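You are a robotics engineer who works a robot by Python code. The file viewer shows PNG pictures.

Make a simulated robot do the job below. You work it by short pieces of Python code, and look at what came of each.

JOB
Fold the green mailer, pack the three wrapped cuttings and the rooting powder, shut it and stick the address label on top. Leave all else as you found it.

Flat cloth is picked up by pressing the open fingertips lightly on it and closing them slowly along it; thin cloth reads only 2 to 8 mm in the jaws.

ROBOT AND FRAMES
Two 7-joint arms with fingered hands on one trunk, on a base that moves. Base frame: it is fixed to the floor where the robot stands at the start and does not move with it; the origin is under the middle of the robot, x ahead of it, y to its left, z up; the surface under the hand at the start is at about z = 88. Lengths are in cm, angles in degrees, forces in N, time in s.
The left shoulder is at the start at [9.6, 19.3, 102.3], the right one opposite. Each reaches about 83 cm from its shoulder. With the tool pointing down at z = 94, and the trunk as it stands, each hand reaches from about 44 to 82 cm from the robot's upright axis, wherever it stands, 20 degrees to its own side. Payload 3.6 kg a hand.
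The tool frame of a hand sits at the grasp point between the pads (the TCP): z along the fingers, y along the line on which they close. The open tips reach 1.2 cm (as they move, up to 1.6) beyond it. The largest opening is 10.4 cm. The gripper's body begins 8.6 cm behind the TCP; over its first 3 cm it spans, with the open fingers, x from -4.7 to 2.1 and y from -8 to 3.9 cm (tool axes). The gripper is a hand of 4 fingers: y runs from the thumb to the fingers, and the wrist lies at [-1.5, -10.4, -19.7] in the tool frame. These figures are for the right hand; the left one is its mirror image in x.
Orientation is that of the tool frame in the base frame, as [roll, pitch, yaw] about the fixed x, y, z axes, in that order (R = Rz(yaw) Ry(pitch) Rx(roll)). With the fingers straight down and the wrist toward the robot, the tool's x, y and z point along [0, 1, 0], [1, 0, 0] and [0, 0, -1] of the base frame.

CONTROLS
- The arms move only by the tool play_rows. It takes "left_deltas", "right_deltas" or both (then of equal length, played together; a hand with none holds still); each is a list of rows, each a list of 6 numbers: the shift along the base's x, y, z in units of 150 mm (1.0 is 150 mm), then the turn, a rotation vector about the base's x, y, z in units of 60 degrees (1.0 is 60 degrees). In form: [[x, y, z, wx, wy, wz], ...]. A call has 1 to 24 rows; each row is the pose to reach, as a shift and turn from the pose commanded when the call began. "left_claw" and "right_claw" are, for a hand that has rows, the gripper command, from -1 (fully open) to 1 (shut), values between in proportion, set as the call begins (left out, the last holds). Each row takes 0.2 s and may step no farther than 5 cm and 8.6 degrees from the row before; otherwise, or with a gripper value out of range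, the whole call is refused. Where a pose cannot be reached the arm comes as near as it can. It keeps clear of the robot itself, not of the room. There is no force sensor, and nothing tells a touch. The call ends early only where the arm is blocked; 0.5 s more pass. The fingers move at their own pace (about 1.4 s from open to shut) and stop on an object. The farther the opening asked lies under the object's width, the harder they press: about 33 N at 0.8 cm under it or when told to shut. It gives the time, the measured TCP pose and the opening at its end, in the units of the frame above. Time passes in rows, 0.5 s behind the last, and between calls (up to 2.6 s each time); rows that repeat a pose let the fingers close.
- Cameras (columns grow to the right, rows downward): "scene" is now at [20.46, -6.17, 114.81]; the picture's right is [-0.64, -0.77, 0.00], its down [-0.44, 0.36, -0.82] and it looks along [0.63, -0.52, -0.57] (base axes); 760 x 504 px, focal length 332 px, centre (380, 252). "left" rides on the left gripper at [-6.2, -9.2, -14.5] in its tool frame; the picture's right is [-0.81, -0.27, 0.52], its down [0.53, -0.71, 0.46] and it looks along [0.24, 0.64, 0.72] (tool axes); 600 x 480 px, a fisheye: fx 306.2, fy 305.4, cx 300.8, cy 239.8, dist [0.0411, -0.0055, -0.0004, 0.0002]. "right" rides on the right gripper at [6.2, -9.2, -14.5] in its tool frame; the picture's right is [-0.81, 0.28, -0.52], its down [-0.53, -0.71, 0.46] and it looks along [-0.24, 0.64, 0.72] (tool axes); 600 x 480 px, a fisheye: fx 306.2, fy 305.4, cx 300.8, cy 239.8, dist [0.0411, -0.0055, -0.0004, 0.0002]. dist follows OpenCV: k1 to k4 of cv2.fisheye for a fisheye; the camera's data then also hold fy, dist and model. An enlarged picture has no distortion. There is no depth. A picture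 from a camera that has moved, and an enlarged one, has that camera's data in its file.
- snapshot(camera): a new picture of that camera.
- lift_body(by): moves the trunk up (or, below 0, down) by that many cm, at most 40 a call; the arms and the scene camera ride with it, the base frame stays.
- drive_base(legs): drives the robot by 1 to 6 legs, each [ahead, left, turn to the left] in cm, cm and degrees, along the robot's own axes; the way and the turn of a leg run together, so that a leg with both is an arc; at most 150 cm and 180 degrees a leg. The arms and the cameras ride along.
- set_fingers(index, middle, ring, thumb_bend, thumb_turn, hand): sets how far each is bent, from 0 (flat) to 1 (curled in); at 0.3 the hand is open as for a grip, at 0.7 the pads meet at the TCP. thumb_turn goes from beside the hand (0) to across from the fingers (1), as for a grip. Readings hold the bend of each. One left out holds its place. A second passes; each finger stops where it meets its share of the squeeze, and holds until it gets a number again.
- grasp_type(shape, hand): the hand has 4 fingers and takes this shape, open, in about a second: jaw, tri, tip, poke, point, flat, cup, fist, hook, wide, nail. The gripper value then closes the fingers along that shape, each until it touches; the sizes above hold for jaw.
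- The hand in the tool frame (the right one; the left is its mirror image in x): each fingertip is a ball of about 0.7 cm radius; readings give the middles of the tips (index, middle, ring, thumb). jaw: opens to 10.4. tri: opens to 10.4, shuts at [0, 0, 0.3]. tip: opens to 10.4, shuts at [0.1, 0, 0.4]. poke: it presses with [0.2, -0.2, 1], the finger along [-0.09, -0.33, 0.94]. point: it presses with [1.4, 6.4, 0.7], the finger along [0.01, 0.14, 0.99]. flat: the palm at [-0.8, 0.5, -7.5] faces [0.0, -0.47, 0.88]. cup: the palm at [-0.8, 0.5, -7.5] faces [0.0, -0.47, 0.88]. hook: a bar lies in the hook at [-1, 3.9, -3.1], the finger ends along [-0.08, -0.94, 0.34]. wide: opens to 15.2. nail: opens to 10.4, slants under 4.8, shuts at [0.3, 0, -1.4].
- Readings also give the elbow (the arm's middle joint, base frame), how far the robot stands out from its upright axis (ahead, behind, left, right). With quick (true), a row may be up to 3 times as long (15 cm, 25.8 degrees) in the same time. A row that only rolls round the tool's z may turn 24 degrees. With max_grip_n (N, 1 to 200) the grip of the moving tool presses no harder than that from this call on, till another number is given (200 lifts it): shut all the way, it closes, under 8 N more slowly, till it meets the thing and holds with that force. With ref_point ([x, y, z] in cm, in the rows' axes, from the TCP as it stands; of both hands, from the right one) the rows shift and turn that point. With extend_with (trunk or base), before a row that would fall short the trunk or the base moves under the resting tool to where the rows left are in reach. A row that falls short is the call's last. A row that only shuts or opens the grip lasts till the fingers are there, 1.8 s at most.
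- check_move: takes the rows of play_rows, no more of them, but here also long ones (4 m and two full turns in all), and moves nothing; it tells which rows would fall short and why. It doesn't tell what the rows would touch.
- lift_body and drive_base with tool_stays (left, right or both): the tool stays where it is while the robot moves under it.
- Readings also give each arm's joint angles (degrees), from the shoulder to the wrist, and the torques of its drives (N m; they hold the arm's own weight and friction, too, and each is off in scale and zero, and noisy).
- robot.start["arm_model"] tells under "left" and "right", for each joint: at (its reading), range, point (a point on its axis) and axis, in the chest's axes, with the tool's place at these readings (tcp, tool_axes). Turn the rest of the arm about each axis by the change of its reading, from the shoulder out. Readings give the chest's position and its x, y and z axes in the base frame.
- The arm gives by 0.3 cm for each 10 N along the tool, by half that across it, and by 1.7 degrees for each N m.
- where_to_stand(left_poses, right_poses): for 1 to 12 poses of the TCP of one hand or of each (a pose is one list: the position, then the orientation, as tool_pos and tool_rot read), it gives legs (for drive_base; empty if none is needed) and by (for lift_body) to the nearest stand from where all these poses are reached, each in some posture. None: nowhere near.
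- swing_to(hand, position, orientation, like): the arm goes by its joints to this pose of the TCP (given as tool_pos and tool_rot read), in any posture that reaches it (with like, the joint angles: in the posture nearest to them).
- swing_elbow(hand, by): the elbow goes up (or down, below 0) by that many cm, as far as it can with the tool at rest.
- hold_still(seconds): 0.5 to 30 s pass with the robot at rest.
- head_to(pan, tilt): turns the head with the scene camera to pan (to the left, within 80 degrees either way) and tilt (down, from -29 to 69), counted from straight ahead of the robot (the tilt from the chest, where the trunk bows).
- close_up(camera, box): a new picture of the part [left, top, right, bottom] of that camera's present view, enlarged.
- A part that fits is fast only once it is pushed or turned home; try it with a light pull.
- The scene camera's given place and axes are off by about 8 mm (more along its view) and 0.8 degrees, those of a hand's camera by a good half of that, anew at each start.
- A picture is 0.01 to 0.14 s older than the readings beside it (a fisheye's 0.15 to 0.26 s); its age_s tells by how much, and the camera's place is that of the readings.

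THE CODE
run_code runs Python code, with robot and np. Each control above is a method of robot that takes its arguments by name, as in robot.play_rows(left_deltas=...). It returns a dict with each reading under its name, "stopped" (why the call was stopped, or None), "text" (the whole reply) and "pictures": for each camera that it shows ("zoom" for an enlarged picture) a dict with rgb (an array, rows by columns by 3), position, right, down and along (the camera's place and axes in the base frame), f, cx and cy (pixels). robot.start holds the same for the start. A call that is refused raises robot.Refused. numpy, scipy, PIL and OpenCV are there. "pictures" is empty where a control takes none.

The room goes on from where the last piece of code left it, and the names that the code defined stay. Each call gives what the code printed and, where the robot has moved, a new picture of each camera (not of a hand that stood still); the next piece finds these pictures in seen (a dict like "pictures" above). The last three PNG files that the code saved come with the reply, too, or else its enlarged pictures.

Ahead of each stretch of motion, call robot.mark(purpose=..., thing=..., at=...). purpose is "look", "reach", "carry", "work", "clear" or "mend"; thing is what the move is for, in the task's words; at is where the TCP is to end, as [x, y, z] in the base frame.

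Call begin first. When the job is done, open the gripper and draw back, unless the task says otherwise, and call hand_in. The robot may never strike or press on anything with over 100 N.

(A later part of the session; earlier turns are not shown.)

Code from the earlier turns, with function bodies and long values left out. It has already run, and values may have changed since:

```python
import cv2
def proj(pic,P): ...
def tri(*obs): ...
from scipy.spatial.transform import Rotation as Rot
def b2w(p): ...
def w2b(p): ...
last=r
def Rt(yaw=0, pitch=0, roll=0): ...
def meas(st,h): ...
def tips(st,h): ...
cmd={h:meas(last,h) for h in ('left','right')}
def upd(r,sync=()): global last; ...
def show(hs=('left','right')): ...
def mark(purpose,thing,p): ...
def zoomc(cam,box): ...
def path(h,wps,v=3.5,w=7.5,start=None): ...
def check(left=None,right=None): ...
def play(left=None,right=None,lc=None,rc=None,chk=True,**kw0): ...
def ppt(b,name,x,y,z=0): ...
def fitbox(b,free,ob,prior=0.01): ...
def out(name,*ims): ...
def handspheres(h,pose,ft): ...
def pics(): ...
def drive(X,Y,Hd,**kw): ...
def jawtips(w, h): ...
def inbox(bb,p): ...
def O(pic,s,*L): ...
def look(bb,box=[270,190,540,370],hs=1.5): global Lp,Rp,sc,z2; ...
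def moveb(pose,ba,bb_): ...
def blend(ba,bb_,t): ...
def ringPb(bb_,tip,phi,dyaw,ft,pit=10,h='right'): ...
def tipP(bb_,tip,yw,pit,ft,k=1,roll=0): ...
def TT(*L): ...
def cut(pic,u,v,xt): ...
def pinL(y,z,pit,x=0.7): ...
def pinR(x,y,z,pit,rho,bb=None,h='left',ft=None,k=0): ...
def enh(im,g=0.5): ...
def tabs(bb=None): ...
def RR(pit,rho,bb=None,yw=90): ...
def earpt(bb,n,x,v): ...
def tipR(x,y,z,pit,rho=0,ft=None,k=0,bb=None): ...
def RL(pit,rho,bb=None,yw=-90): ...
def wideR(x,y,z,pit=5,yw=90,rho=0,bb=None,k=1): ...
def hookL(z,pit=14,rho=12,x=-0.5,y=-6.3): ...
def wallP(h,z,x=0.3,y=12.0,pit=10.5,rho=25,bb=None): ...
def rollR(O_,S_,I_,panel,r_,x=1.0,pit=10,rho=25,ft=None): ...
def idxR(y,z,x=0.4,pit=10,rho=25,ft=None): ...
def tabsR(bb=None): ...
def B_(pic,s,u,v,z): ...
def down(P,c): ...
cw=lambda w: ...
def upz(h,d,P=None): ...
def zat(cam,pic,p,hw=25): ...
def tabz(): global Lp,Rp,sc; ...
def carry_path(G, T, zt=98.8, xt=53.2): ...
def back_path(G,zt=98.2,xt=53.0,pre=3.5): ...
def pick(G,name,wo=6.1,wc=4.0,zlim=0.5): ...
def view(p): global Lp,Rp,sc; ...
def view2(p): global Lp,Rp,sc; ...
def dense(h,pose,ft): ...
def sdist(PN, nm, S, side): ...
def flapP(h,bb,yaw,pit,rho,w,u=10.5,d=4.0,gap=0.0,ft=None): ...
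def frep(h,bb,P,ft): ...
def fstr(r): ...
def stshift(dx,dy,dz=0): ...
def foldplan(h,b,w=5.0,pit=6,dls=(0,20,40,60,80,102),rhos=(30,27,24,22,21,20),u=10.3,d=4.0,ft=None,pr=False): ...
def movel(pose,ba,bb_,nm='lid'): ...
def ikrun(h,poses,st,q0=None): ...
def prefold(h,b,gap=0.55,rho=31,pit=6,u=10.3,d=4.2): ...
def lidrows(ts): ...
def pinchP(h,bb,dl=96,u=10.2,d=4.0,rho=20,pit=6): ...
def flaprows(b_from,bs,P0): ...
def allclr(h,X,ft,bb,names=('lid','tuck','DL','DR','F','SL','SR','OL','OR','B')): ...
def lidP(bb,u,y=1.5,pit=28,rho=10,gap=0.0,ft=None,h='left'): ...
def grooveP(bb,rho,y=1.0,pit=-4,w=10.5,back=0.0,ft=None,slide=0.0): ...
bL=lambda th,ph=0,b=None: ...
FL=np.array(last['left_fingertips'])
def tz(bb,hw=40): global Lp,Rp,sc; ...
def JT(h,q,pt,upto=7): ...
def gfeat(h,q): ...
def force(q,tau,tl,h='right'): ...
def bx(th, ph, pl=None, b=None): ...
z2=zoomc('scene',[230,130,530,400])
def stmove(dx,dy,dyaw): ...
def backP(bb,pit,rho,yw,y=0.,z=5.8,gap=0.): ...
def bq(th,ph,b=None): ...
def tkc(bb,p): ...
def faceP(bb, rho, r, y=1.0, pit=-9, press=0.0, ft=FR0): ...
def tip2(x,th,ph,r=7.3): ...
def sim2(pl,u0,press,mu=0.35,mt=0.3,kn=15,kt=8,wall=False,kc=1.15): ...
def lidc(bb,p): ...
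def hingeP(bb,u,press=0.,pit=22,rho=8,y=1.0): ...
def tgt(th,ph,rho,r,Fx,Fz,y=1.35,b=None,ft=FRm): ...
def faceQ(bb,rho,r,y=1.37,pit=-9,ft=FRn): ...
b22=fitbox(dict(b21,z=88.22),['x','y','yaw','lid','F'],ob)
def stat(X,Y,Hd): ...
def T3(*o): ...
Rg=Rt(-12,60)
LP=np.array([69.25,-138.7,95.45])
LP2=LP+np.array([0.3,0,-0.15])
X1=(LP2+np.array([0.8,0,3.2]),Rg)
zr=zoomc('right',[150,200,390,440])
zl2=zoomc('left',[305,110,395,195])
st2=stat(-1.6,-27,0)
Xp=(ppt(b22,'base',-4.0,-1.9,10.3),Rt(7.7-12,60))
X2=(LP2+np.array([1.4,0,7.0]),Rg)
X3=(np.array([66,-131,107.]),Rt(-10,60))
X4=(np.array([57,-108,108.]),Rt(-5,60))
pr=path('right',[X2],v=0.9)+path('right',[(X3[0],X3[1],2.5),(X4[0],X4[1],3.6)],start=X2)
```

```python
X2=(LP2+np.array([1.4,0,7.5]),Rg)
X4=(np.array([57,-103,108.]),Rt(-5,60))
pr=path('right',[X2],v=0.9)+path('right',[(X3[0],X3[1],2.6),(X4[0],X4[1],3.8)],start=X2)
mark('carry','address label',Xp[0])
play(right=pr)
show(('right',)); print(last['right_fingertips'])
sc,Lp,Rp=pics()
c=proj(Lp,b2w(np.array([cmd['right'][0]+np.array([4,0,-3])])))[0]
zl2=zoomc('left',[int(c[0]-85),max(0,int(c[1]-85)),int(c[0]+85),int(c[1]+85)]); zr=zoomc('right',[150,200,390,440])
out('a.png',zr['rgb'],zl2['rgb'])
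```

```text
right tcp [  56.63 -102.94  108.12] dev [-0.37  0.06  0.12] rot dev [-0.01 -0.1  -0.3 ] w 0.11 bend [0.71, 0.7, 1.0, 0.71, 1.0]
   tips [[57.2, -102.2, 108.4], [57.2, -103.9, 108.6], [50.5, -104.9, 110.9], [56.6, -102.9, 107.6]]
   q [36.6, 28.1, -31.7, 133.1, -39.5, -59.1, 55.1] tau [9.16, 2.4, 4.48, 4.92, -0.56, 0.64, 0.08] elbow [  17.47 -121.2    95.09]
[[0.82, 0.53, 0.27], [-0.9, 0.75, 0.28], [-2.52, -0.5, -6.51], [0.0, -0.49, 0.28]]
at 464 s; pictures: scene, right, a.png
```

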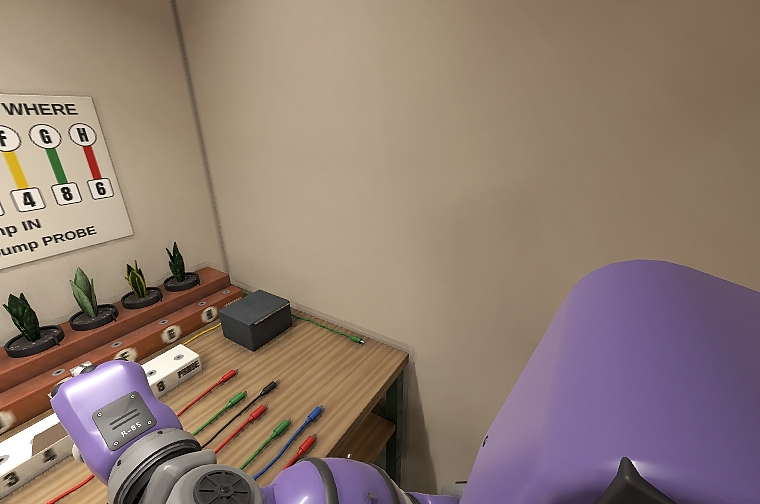

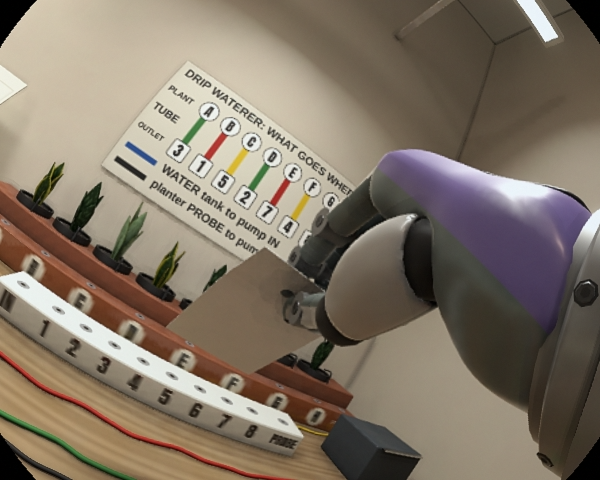

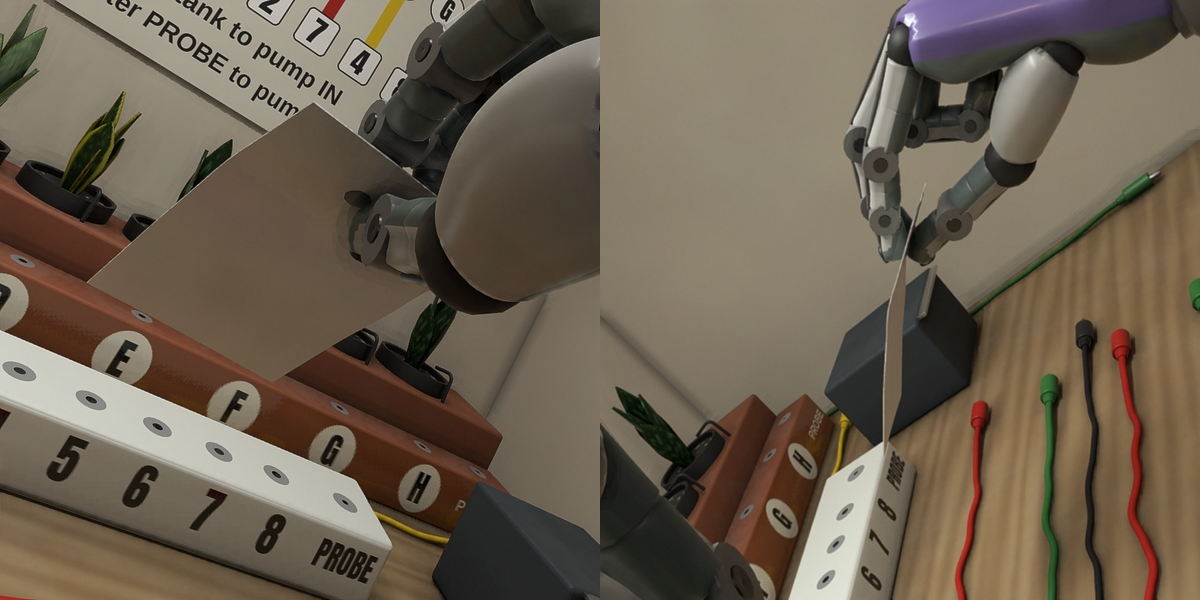

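```python
Pm,Rm=meas(last,'right')
LC={}
for nm,a,b in [('nl',(314,102),(305,260)),('fl',(87,281),(286,455)),('fr',(272,381),(302,402))]:
    p,e=tri((zr,*a),(zl2,*b)); p=w2b(p); LC[nm]=Rm.T@(p-Pm); print(nm,np.round(p-Pm,2),np.round(e,2),np.round(LC[nm],2))
mark('carry','address label',Xp[0])
r=robot.head_to(pan=-8,tilt=40); upd(r)
drive(-1.6,-24,0)
show()
look(b22,[210,130,510,400])
```

```text
nl [-0.45  3.69  0.75] [0.58 0.58] [ 3.63  0.26 -1.06]
fl [ 6.3   4.95 -6.55] [0.05 0.05] [ 5.51 -2.78  8.31]
fr [ 7.37 -2.71 -7.44] [0.22 0.22] [-2.02 -2.67 10.29]
robot [ -1.31 -23.09  -0.8 ]
left tcp [ 49.45  -3.95 109.16] dev [0. 0. 0.] rot dev [0. 0. 0.] w 0.01 bend [0.72, 0.71, 0.71, 0.77, 1.0]
   tips [[49.0, -4.2, 108.8], [50.6, -3.8, 109.1], [52.2, -3.3, 109.6], [49.6, -4.2, 109.4]]
   q [68.3, 60.0, -27.3, 103.9, 108.5, -64.1, -45.8] tau [12.4, 6.09, 6.85, 2.02, 0.51, 0.61, -0.07] elbow [ 18.72  22.93 111.76]
right tcp [ 52.2  -37.42 107.96] dev [0. 0. 0.] rot dev [0. 0. 0.] w 0.0 bend [0.71, 0.7, 1.0, 0.7, 1.0]
   tips [[52.8, -36.7, 108.3], [52.7, -38.4, 108.3], [46.1, -39.4, 110.8], [52.2, -37.4, 107.3]]
   q [36.6, 28.2, -31.6, 133.1, -39.3, -59.0, 55.1] tau [8.98, 1.98, 4.26, 5.1, -0.65, 0.57, 0.05] elbow [ 12.72 -55.65  94.68]
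at 472 s; pictures: scene, right, left, a.png, b.png
```

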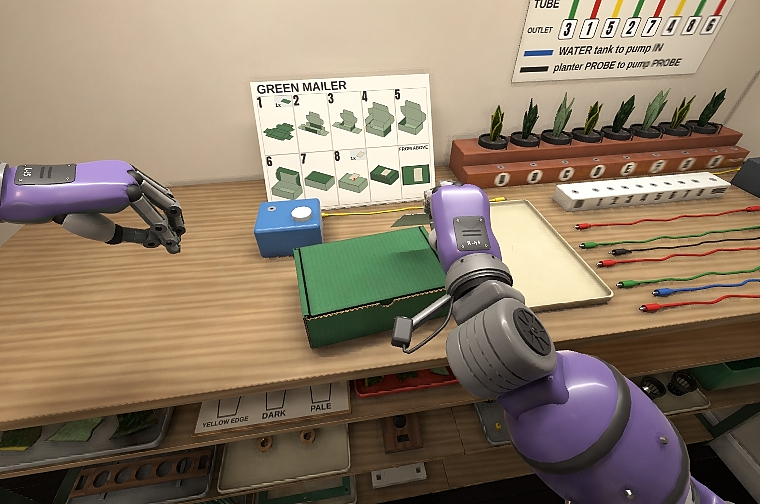

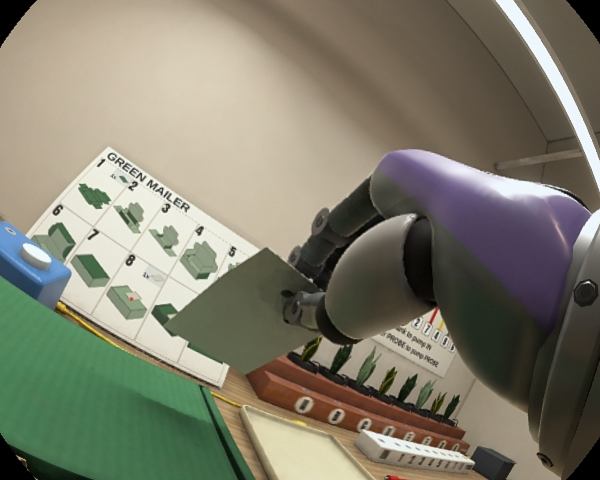

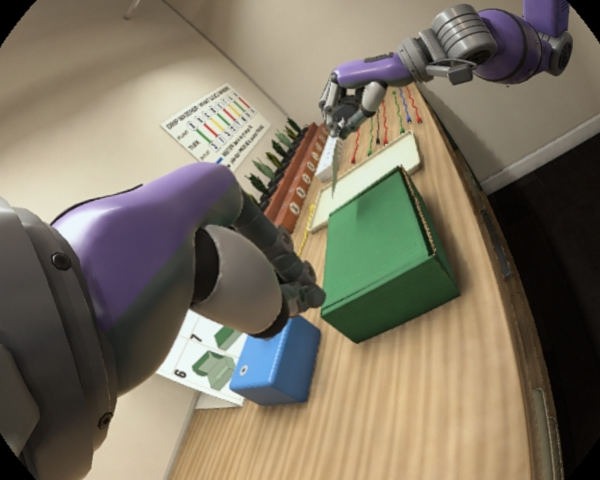

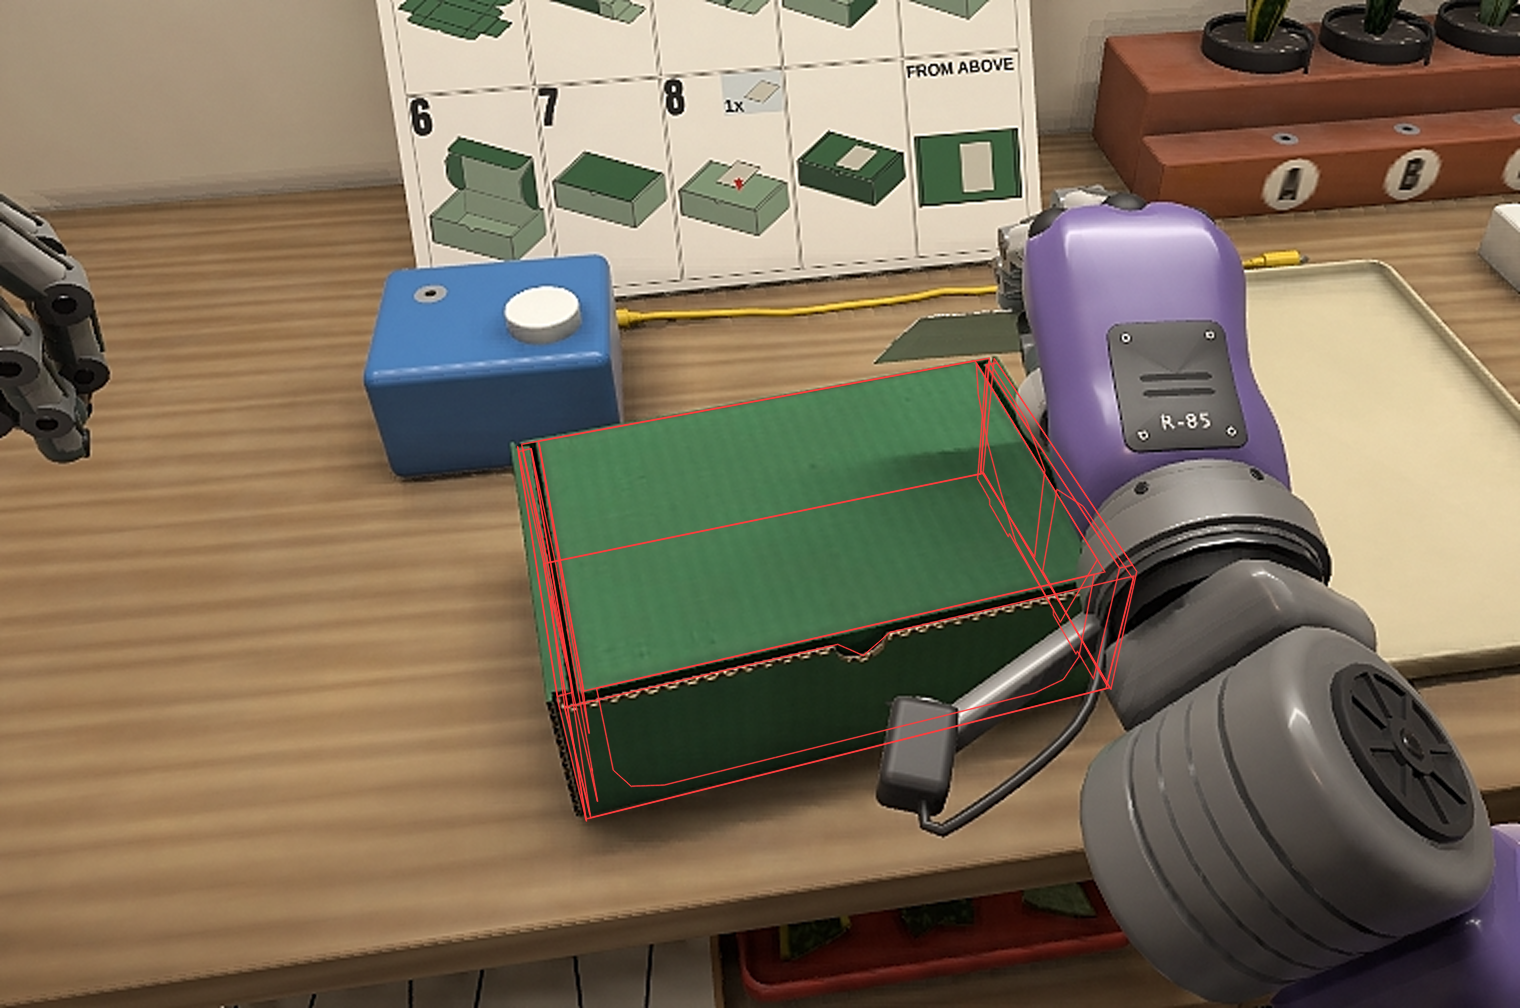

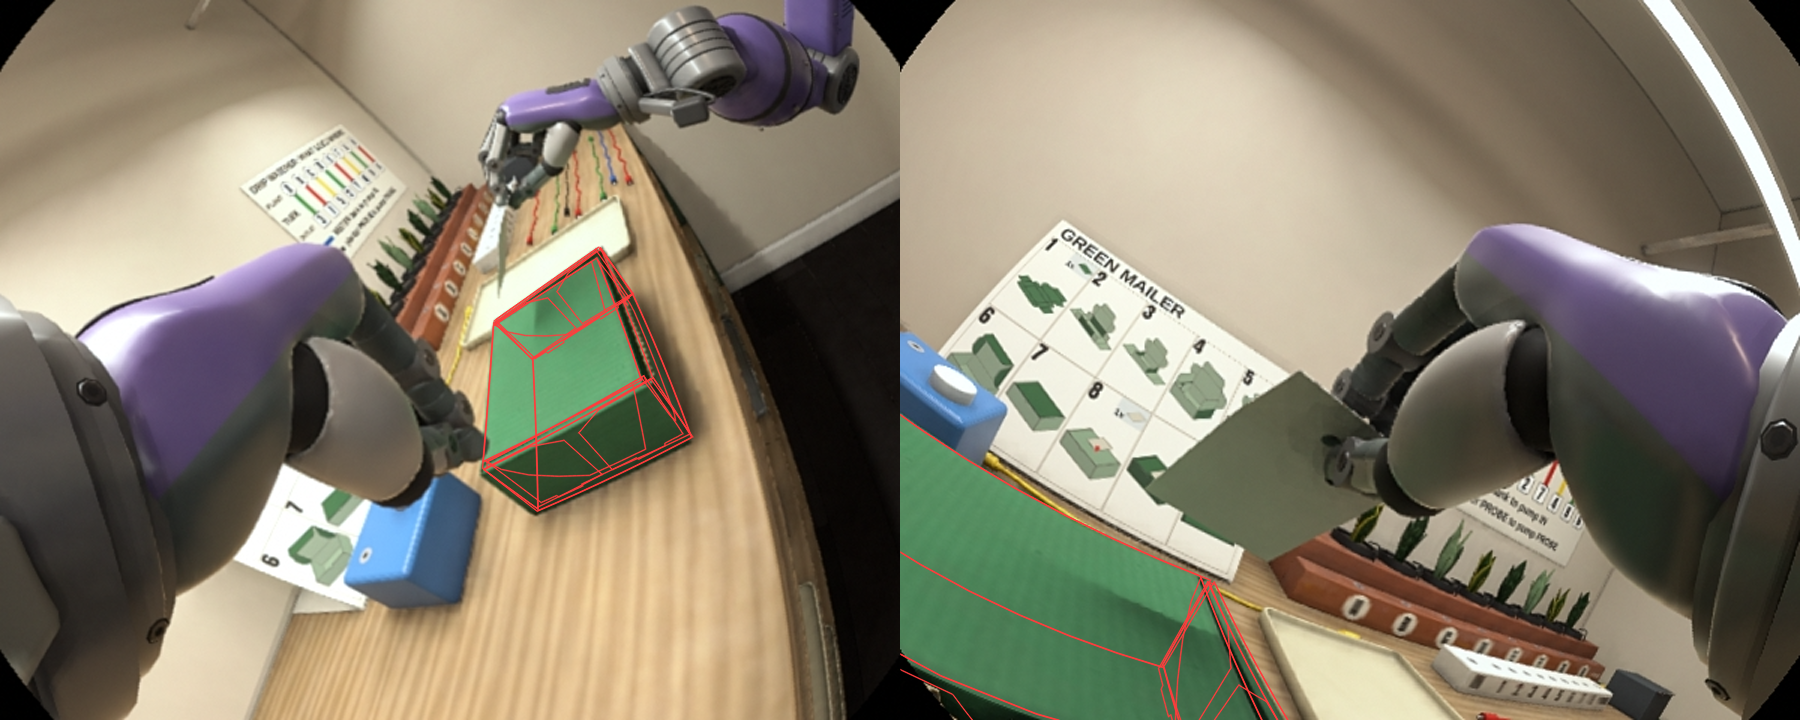

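```python
Pm,Rm=meas(last,'right')
def TT(*o):
    p,e=tri(*[(pic,u/s,v/s) for pic,s,u,v in o]); p=w2b(p); return Rm.T@(p-Pm),np.round(e,2)
print(TT((z2,2,920,319),(Rp,1.5,398,371)),TT((z2,2,874,364),(Rp,1.5,250,503),(Lp,1.5,499,298)))
b23=fitbox(b22,['x','y','yaw'],O(z2,2,('F',-7.8,12,562,708),('base',-7.9,12.2,582,818),('lid',0,11.2,538,441),('lid',0,-11.2,980,361),('F',-6.7,0,862,659)))
def lidz(x): return ppt(b23,'lid',8.17-x,0)[2]+0.15
def onlid(x,y,h): 
    p=ppt(b23,'base',x,y,0); p[2]=lidz(x)+h; return p
Rl=Rt(b23['yaw']-11.5,60)
fe=(LC['fl']+LC['fr'])/2; Rb=Rot.from_euler('z',b23['yaw'],degrees=True).as_matrix()
print('far edge rel',np.round(Rb.T@Rl@fe,2),np.round(Rb.T@Rl@LC['fl'],2),np.round(Rb.T@Rl@LC['fr'],2), lidz(6),lidz(-4))
yl=-1.9
XR=[(onlid(-0.9,yl,9.3),Rl,2.2),(onlid(-0.9,yl,7.5),Rl,0.9),(onlid(-2.1,yl,6.0),Rl,0.8),(onlid(-3.0,yl,4.4),Rl,0.8),(onlid(-3.55,yl,2.6),Rl,0.7)]
pr=path('right',XR)
def pressP(x,y,h,pit=22,rho=-2,yw=-82,ft=FL):
    R=RL(pit,rho,b23,yw); return onlid(x,y,0.72+h)-R@ft[0],R
XH=pressP(3.0,yl,4.0)
pl=path('left',[(onlid(3,10,9),XH[1],3.2),(XH[0],XH[1],2.2)])
print(len(pr),len(pl))
n=max(len(pr),len(pl)); pl=[cmd['left']]*(n-len(pl))+pl
for a,b,t in zip(pl,pr,ikrun('right',pr,last)):
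    SL=handspheres('left',a,FL); SR=handspheres('right',b,np.array(last['right_fingertips']))
    d=min(np.linalg.norm(s[1]-t_[1])-s[2]-t_[2] for s in SL for t_ in SR)
    print(np.round(a[0],1),np.round(b[0],1),t,round(d,1))
print(ikrun('left',[XH,pressP(3.0,yl,-0.5)],last))
print(allclr('right',pr[-1],np.array(last['right_fingertips']),b23))
check(left=pl,right=pr)
```

```text
(array([ 4.08,  0.07, -2.44]), array([0.58, 0.58])) (array([ 5.2 , -2.77,  8.79]), array([0.29, 0.3 , 0.15]))
{'x': 55.71, 'y': -29.13, 'yaw': 7.02} res [0.2 0.4 0.5 0.7 0.2]
far edge rel [ 6.9   0.38 -7.01] [ 6.79  4.24 -6.56] [ 7.02 -3.49 -7.46] 96.09623413964142 95.77819583960677
15 12
[ 49.5  -3.9 109.2] [ 52.9 -35.8 107.3] (array([ 37,  25, -33, 130, -42, -58,  55]), np.float64(0.0), array([ 13, -54,  94])) 23.1
[ 49.5  -3.9 109.2] [ 53.6 -34.3 106.6] (array([ 38,  22, -35, 128, -44, -57,  56]), np.float64(0.0), array([ 14, -53,  94])) 21.7
[ 49.5  -3.9 109.2] [ 54.3 -32.7 105.9] (array([ 39,  20, -37, 125, -47, -57,  57]), np.float64(0.0), array([ 14, -51,  94])) 20.3
[ 50.8  -6.4 108.5] [ 55.  -31.1 105.2] (array([ 40,  18, -39, 122, -49, -56,  58]), np.float64(0.0), array([ 15, -50,  94])) 17.6
[ 52.1  -8.9 107.8] [ 55.  -31.1 104.3] (array([ 40,  19, -39, 121, -50, -56,  60]), np.float64(0.0), array([ 15, -50,  94])) 16.7
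[ 53.5 -11.4 107.1] [ 55.  -31.1 103.4] (array([ 39,  19, -40, 119, -52, -55,  62]), np.float64(0.0), array([ 14, -51,  94])) 14.7
[ 54.8 -13.9 106.4] [ 54.6 -31.2 102.9] (array([ 38,  20, -40, 120, -53, -55,  63]), np.float64(0.0), array([ 14, -51,  93])) 12.7
[ 56.1 -16.4 105.7] [ 54.2 -31.2 102.4] (array([ 37,  20, -41, 120, -54, -55,  64]), np.float64(0.0), array([ 13, -51,  93])) 10.5
[ 57.5 -18.8 105. ] [ 53.9 -31.3 101.8] (array([ 36,  20, -41, 120, -55, -55,  65]), np.float64(0.0), array([ 13, -51,  93])) 8.8
[ 57.8 -20.7 104.3] [ 53.6 -31.3 101.3] (array([ 36,  21, -41, 120, -56, -55,  67]), np.float64(0.0), array([ 13, -51,  93])) 7.4
[ 58.1 -22.6 103.7] [ 53.3 -31.3 100.8] (array([ 35,  21, -42, 120, -57, -55,  68]), np.float64(0.0), array([ 12, -52,  93])) 6.1
[ 58.4 -24.5 103. ] [ 53.  -31.4 100.2] (array([ 34,  21, -42, 119, -59, -54,  69]), np.float64(0.0), array([ 12, -52,  93])) 5.1
[ 58.8 -26.4 102.4] [ 52.8 -31.4  99.6] (array([ 33,  21, -42, 119, -60, -54,  70]), np.float64(0.0), array([ 11, -52,  93])) 4.5
[ 59.1 -28.3 101.7] [ 52.6 -31.4  99. ] (array([ 33,  22, -42, 118, -61, -54,  72]), np.float64(0.0), array([ 11, -52,  93])) 4.3
[ 59.4 -30.1 101. ] [ 52.4 -31.5  98.4] (array([ 32,  22, -42, 118, -62, -53,  73]), np.float64(0.0), array([ 11, -52,  93])) 4.5
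[(array([ 87,  15, -50,  66,  90, -60, -43]), np.float64(0.0), array([ 33,   2, 110])), (array([ 83,  14, -51,  63,  91, -57, -48]), np.float64(0.0), array([ 32,   1, 108]))]
['lid:th_75 1.1', 'tuck:th_66 1.5', 'F:th_58 1.2']
at 472 s; pictures: scene
```

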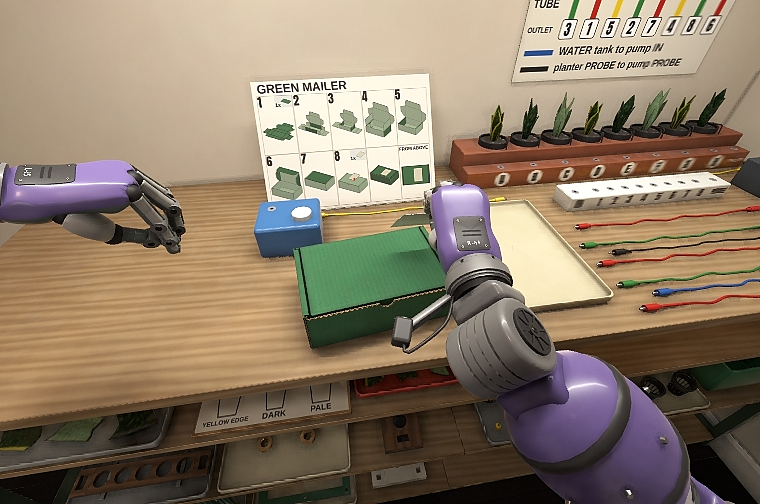

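```python
mark('carry','address label',pr[-1][0])
play(left=pl,right=pr)
show(); print(last['right_fingertips'])
look(b23,[260,170,500,360])
```

```text
left tcp [ 59.34 -30.27 101.01] dev [-0.08 -0.13 -0.03] rot dev [-0.25 -0.15 -0.21] w 0.01 bend [0.72, 0.71, 0.71, 0.77, 1.0]
   tips [[58.8, -30.5, 100.8], [60.5, -30.2, 100.7], [62.2, -29.9, 101.0], [59.5, -30.5, 101.2]]
   q [86.3, 14.2, -48.9, 65.6, 89.6, -60.4, -42.9] tau [18.8, -0.28, 5.32, 4.49, 0.59, 0.57, -0.08] elbow [ 32.96   1.84 109.12]
right tcp [ 52.64 -31.62  98.45] dev [ 0.22 -0.17  0.06] rot dev [ 0.09 -0.11 -0.12] w 0.0 bend [0.71, 0.7, 1.0, 0.7, 1.0]
   tips [[53.2, -30.8, 98.8], [53.2, -32.6, 98.8], [46.6, -33.7, 101.3], [52.6, -31.6, 97.8]]
   q [30.4, 19.4, -39.3, 117.8, -62.3, -50.3, 70.6] tau [8.69, 0.18, 3.19, 6.53, -0.57, 0.3, -0.01] elbow [ 10.05 -50.51  92.36]
[[0.82, 0.53, 0.27], [-0.9, 0.63, 0.36], [-2.52, -0.5, -6.51], [-0.01, -0.61, 0.27]]
at 476 s; pictures: scene, right, left, a.png, b.png
```

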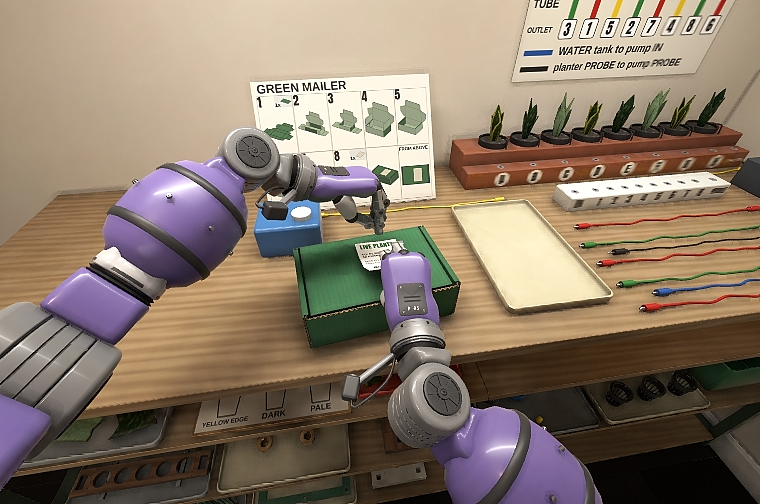

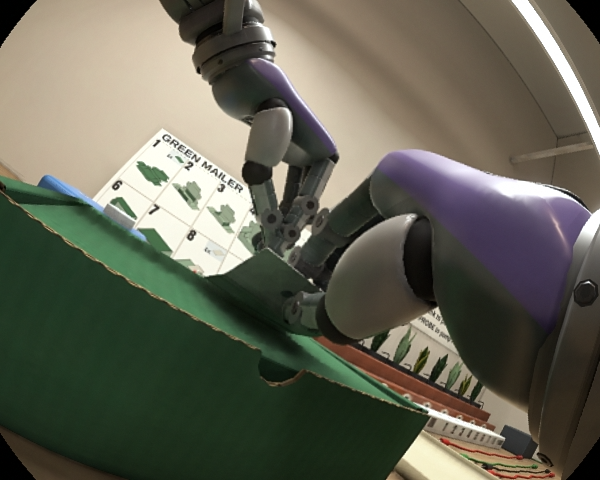

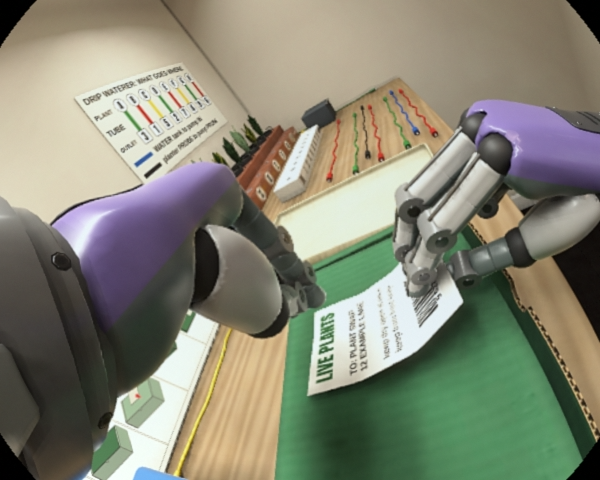

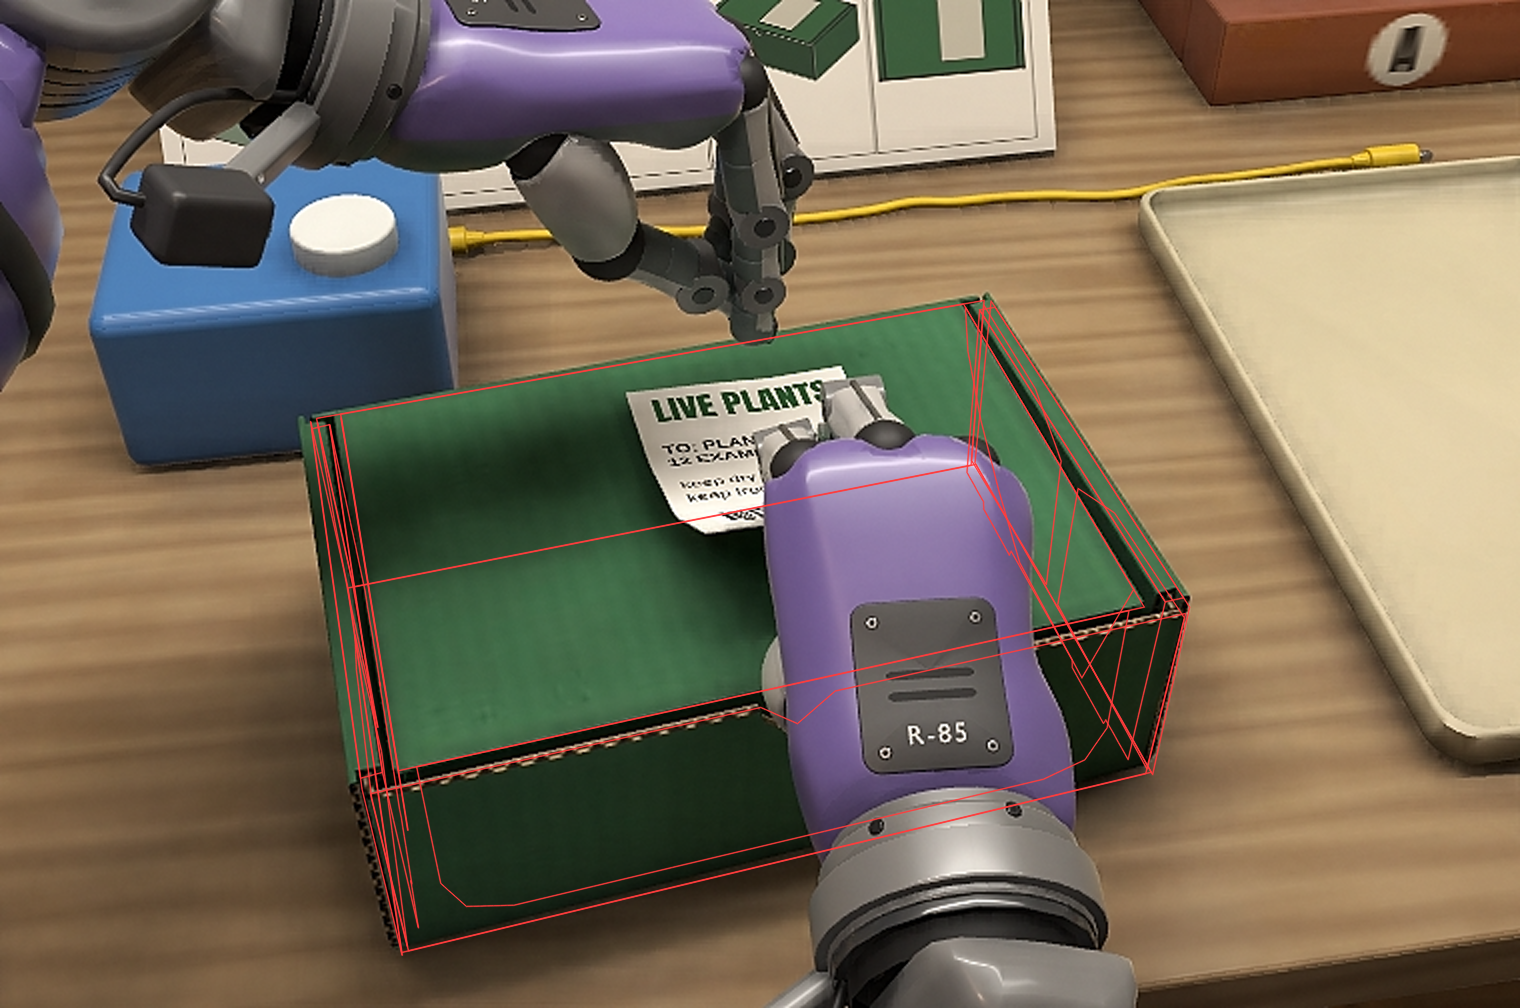

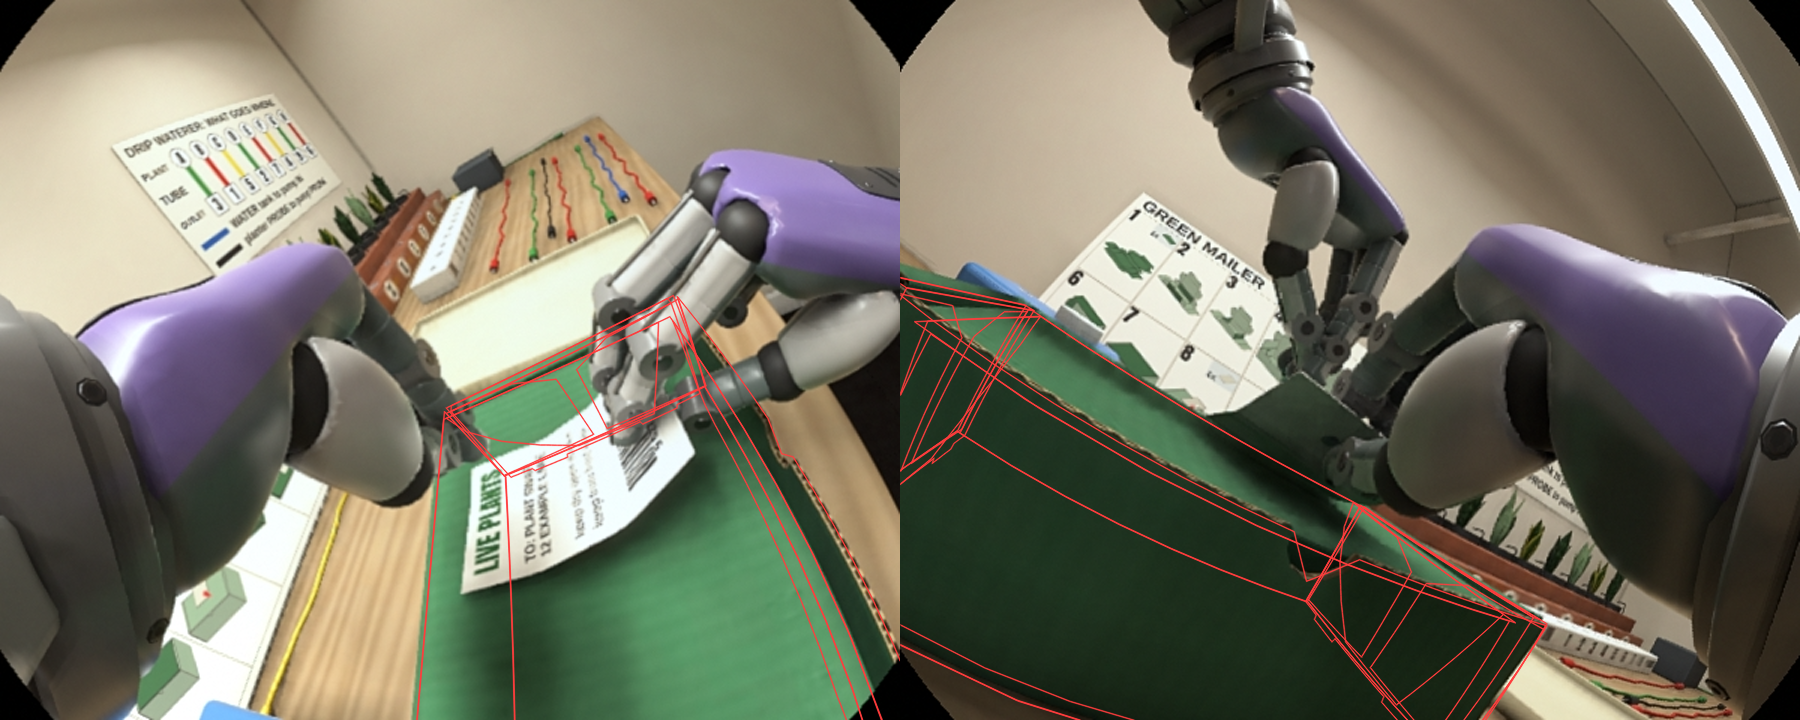

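```python
def TB(*o):
    p,e=tri(*[(pic,u/s,v/s) for pic,s,u,v in o]); p=w2b(p); return np.round(inbox(b23,p),2),np.round(e,2)
print('fl',TB((z2,2,626,392),(Lp,1.5,461,594)))
print('fr',TB((z2,2,843,366),(Lp,1.5,472,468)))
print('nl',TB((z2,2,708,533),(Lp,1.5,694,453),(Rp,1.5,400,372)))
for uv in [(626,392),(843,366),(340,415),(965,303)]: print(np.round(inbox(b23,B_(z2,2,*uv,96.15)),2))
for uv in [(461,594),(472,468),(445,412),(418,700)]: print(np.round(inbox(b23,B_(Lp,1.5,*uv,96.15)),2))
zl2=zoomc('left',[280,240,490,410]); out('a.png',cv2.resize(zl2['rgb'],None,fx=2,fy=2,interpolation=cv2.INTER_CUBIC))
```

```text
fl (array([6.16, 1.76, 8.1 ]), array([0.04, 0.04]))
fr (array([ 5.99, -5.93,  7.68]), array([0.01, 0.01]))
nl (array([-4.64,  1.71, 11.52]), array([0.11, 0.11, 0.09]))
[6.45 1.66 7.98]
[ 5.73 -5.81  7.98]
[ 7.92 11.15  7.98]
[  7.98 -11.23   7.98]
[6.25 1.68 7.98]
[ 5.85 -5.63  7.98]
[  7.93 -11.63   7.98]
[8.01 6.2  7.98]
at 476 s; pictures: a.png
```

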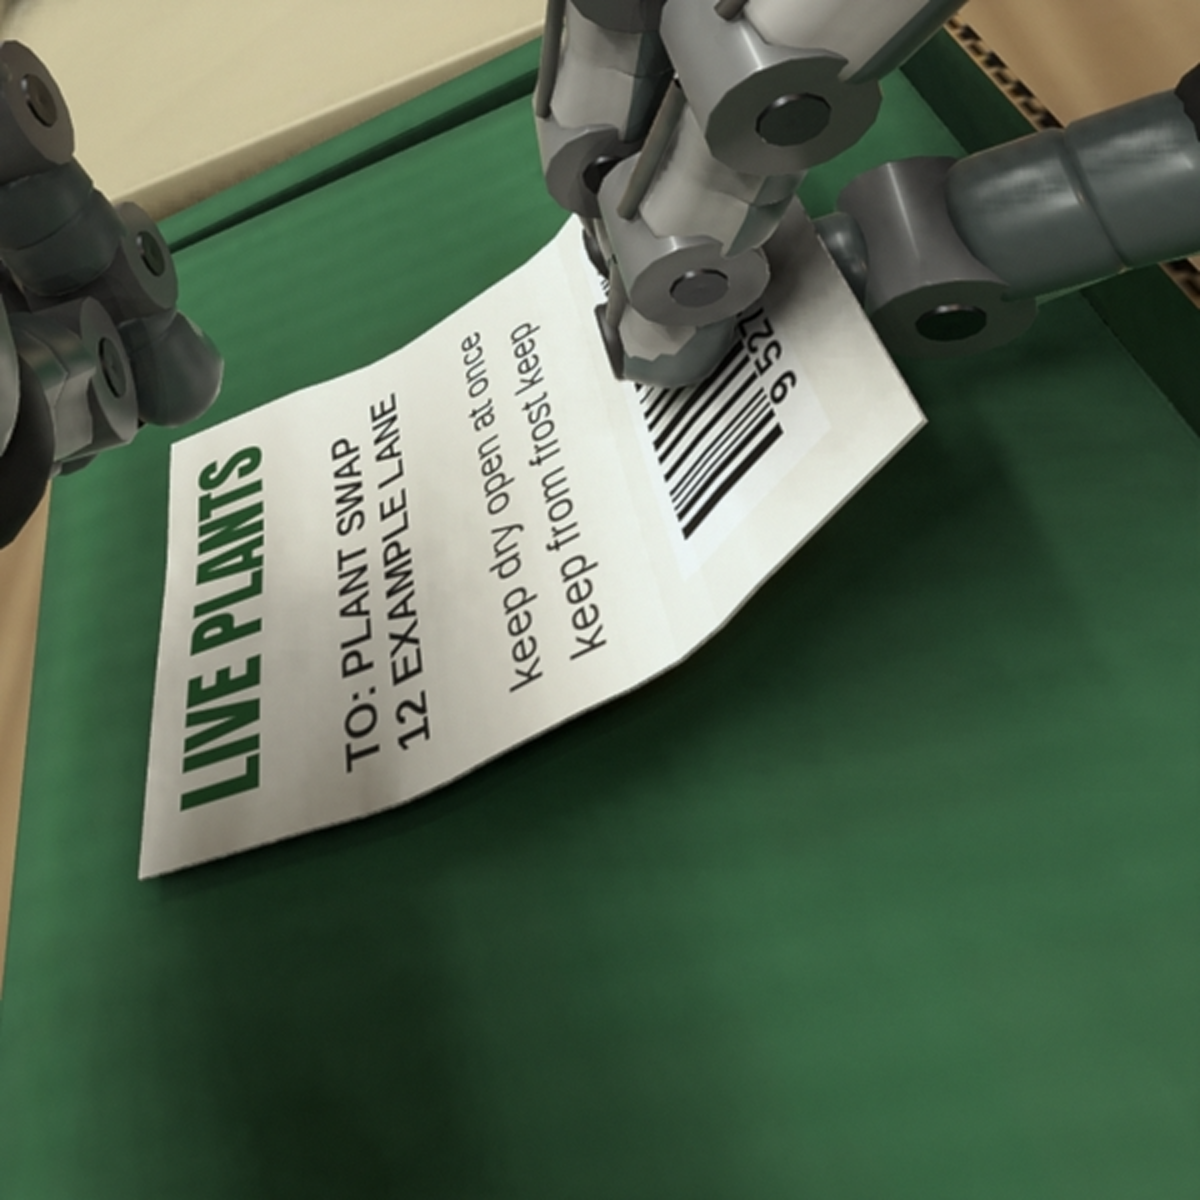

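```python
yl=-2.07
FT2=jawtips(2.5,'left')
def dab(x,h,w=2.5,y=yl,pit=0,rho=-1,yw=-86):
    ft=jawtips(w,'left'); R=RL(pit,rho,b23,yw); c=(ft[3]+(ft[0]+ft[1])/2)/2
    return onlid(x,y,0.72+0.05+h)-R@c,R
XD=[dab(4.2,1.6,pit=4),dab(4.2,0.2),dab(4.2,-0.7)]
pl=path('left',[XD[0]+(1.5,),XD[1]+(0.7,),XD[2]+(0.45,)],w=6); pl+= [pl[-1]]*2
for a,t in zip(pl,ikrun('left',pl,last)):
    SL=handspheres('left',a,FT2); SR=handspheres('right',cmd['right'],np.array(last['right_fingertips']))
    d=min(np.linalg.norm(s[1]-t_[1])-s[2]-t_[2] for s in SL for t_ in SR)
    print(np.round(a[0],1),t,round(d,1))
mark('work','address label (press it on)',pl[-1][0])
play(left=pl,lc=cw(2.5))
show(('left',)); print([np.round(inbox(b23,p),2) for p in tips(last,'left')])
look(b23,[260,170,500,360])
```

```text
[ 59.6 -30.3 100.5] (array([ 90,  13, -53,  61,  90, -62, -43]), np.float64(0.0), array([ 34,   1, 111])) 5.0
[ 59.7 -30.4  99.9] (array([ 93,  11, -57,  57,  90, -64, -43]), np.float64(0.0), array([ 34,   0, 113])) 5.0
[ 59.9 -30.5  99.3] (array([ 96,   9, -61,  53,  91, -65, -44]), np.float64(0.0), array([ 35,  -2, 114])) 5.1
[ 60.  -30.7  98.8] (array([100,   6, -66,  47,  93, -67, -45]), np.float64(0.0), array([ 35,  -3, 116])) 5.3
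[ 60.  -30.7  98.1] (array([101,   5, -69,  45,  94, -67, -46]), np.float64(0.0), array([ 35,  -4, 116])) 5.3
[ 60.  -30.7  97.4] (array([102,   3, -71,  43,  95, -67, -46]), np.float64(0.0), array([ 35,  -5, 116])) 5.0
[ 60.  -30.7  96.9] (array([102,   3, -72,  42,  96, -66, -46]), np.float64(0.0), array([ 35,  -5, 116])) 4.9
[ 60.  -30.7  96.5] (array([101,   3, -73,  42,  96, -66, -47]), np.float64(0.0), array([ 35,  -5, 116])) 4.7
[ 60.  -30.7  96.5] (array([102,   3, -73,  42,  96, -66, -47]), np.float64(0.0), array([ 35,  -5, 116])) 4.7
[ 60.  -30.7  96.5] (array([102,   3, -73,  42,  97, -66, -47]), np.float64(0.0), array([ 35,  -5, 116])) 4.7
left tcp [ 60.09 -30.82  97.26] dev [ 0.06 -0.13  0.8 ] rot dev [-0.03 -0.21 -0.21] w 2.5 bend [0.61, 0.62, 0.6, 0.6, 1.0]
   tips [[60.0, -32.8, 96.9], [61.4, -32.5, 96.9], [63.2, -32.3, 97.2], [59.7, -28.7, 97.0]]
   q [97.6, 1.1, -58.4, 42.3, 82.7, -71.8, -46.4] tau [13.13, -0.17, 0.81, 1.94, -0.4, -0.07, -0.19] elbow [ 35.04  -5.98 114.73]
[array([ 3.78, -4.16,  8.64]), array([ 5.28, -4.01,  8.69]), array([ 7.01, -4.03,  9.01]), array([ 3.98, -0.08,  8.8 ])]
at 478 s; pictures: scene, left, a.png, b.png
```

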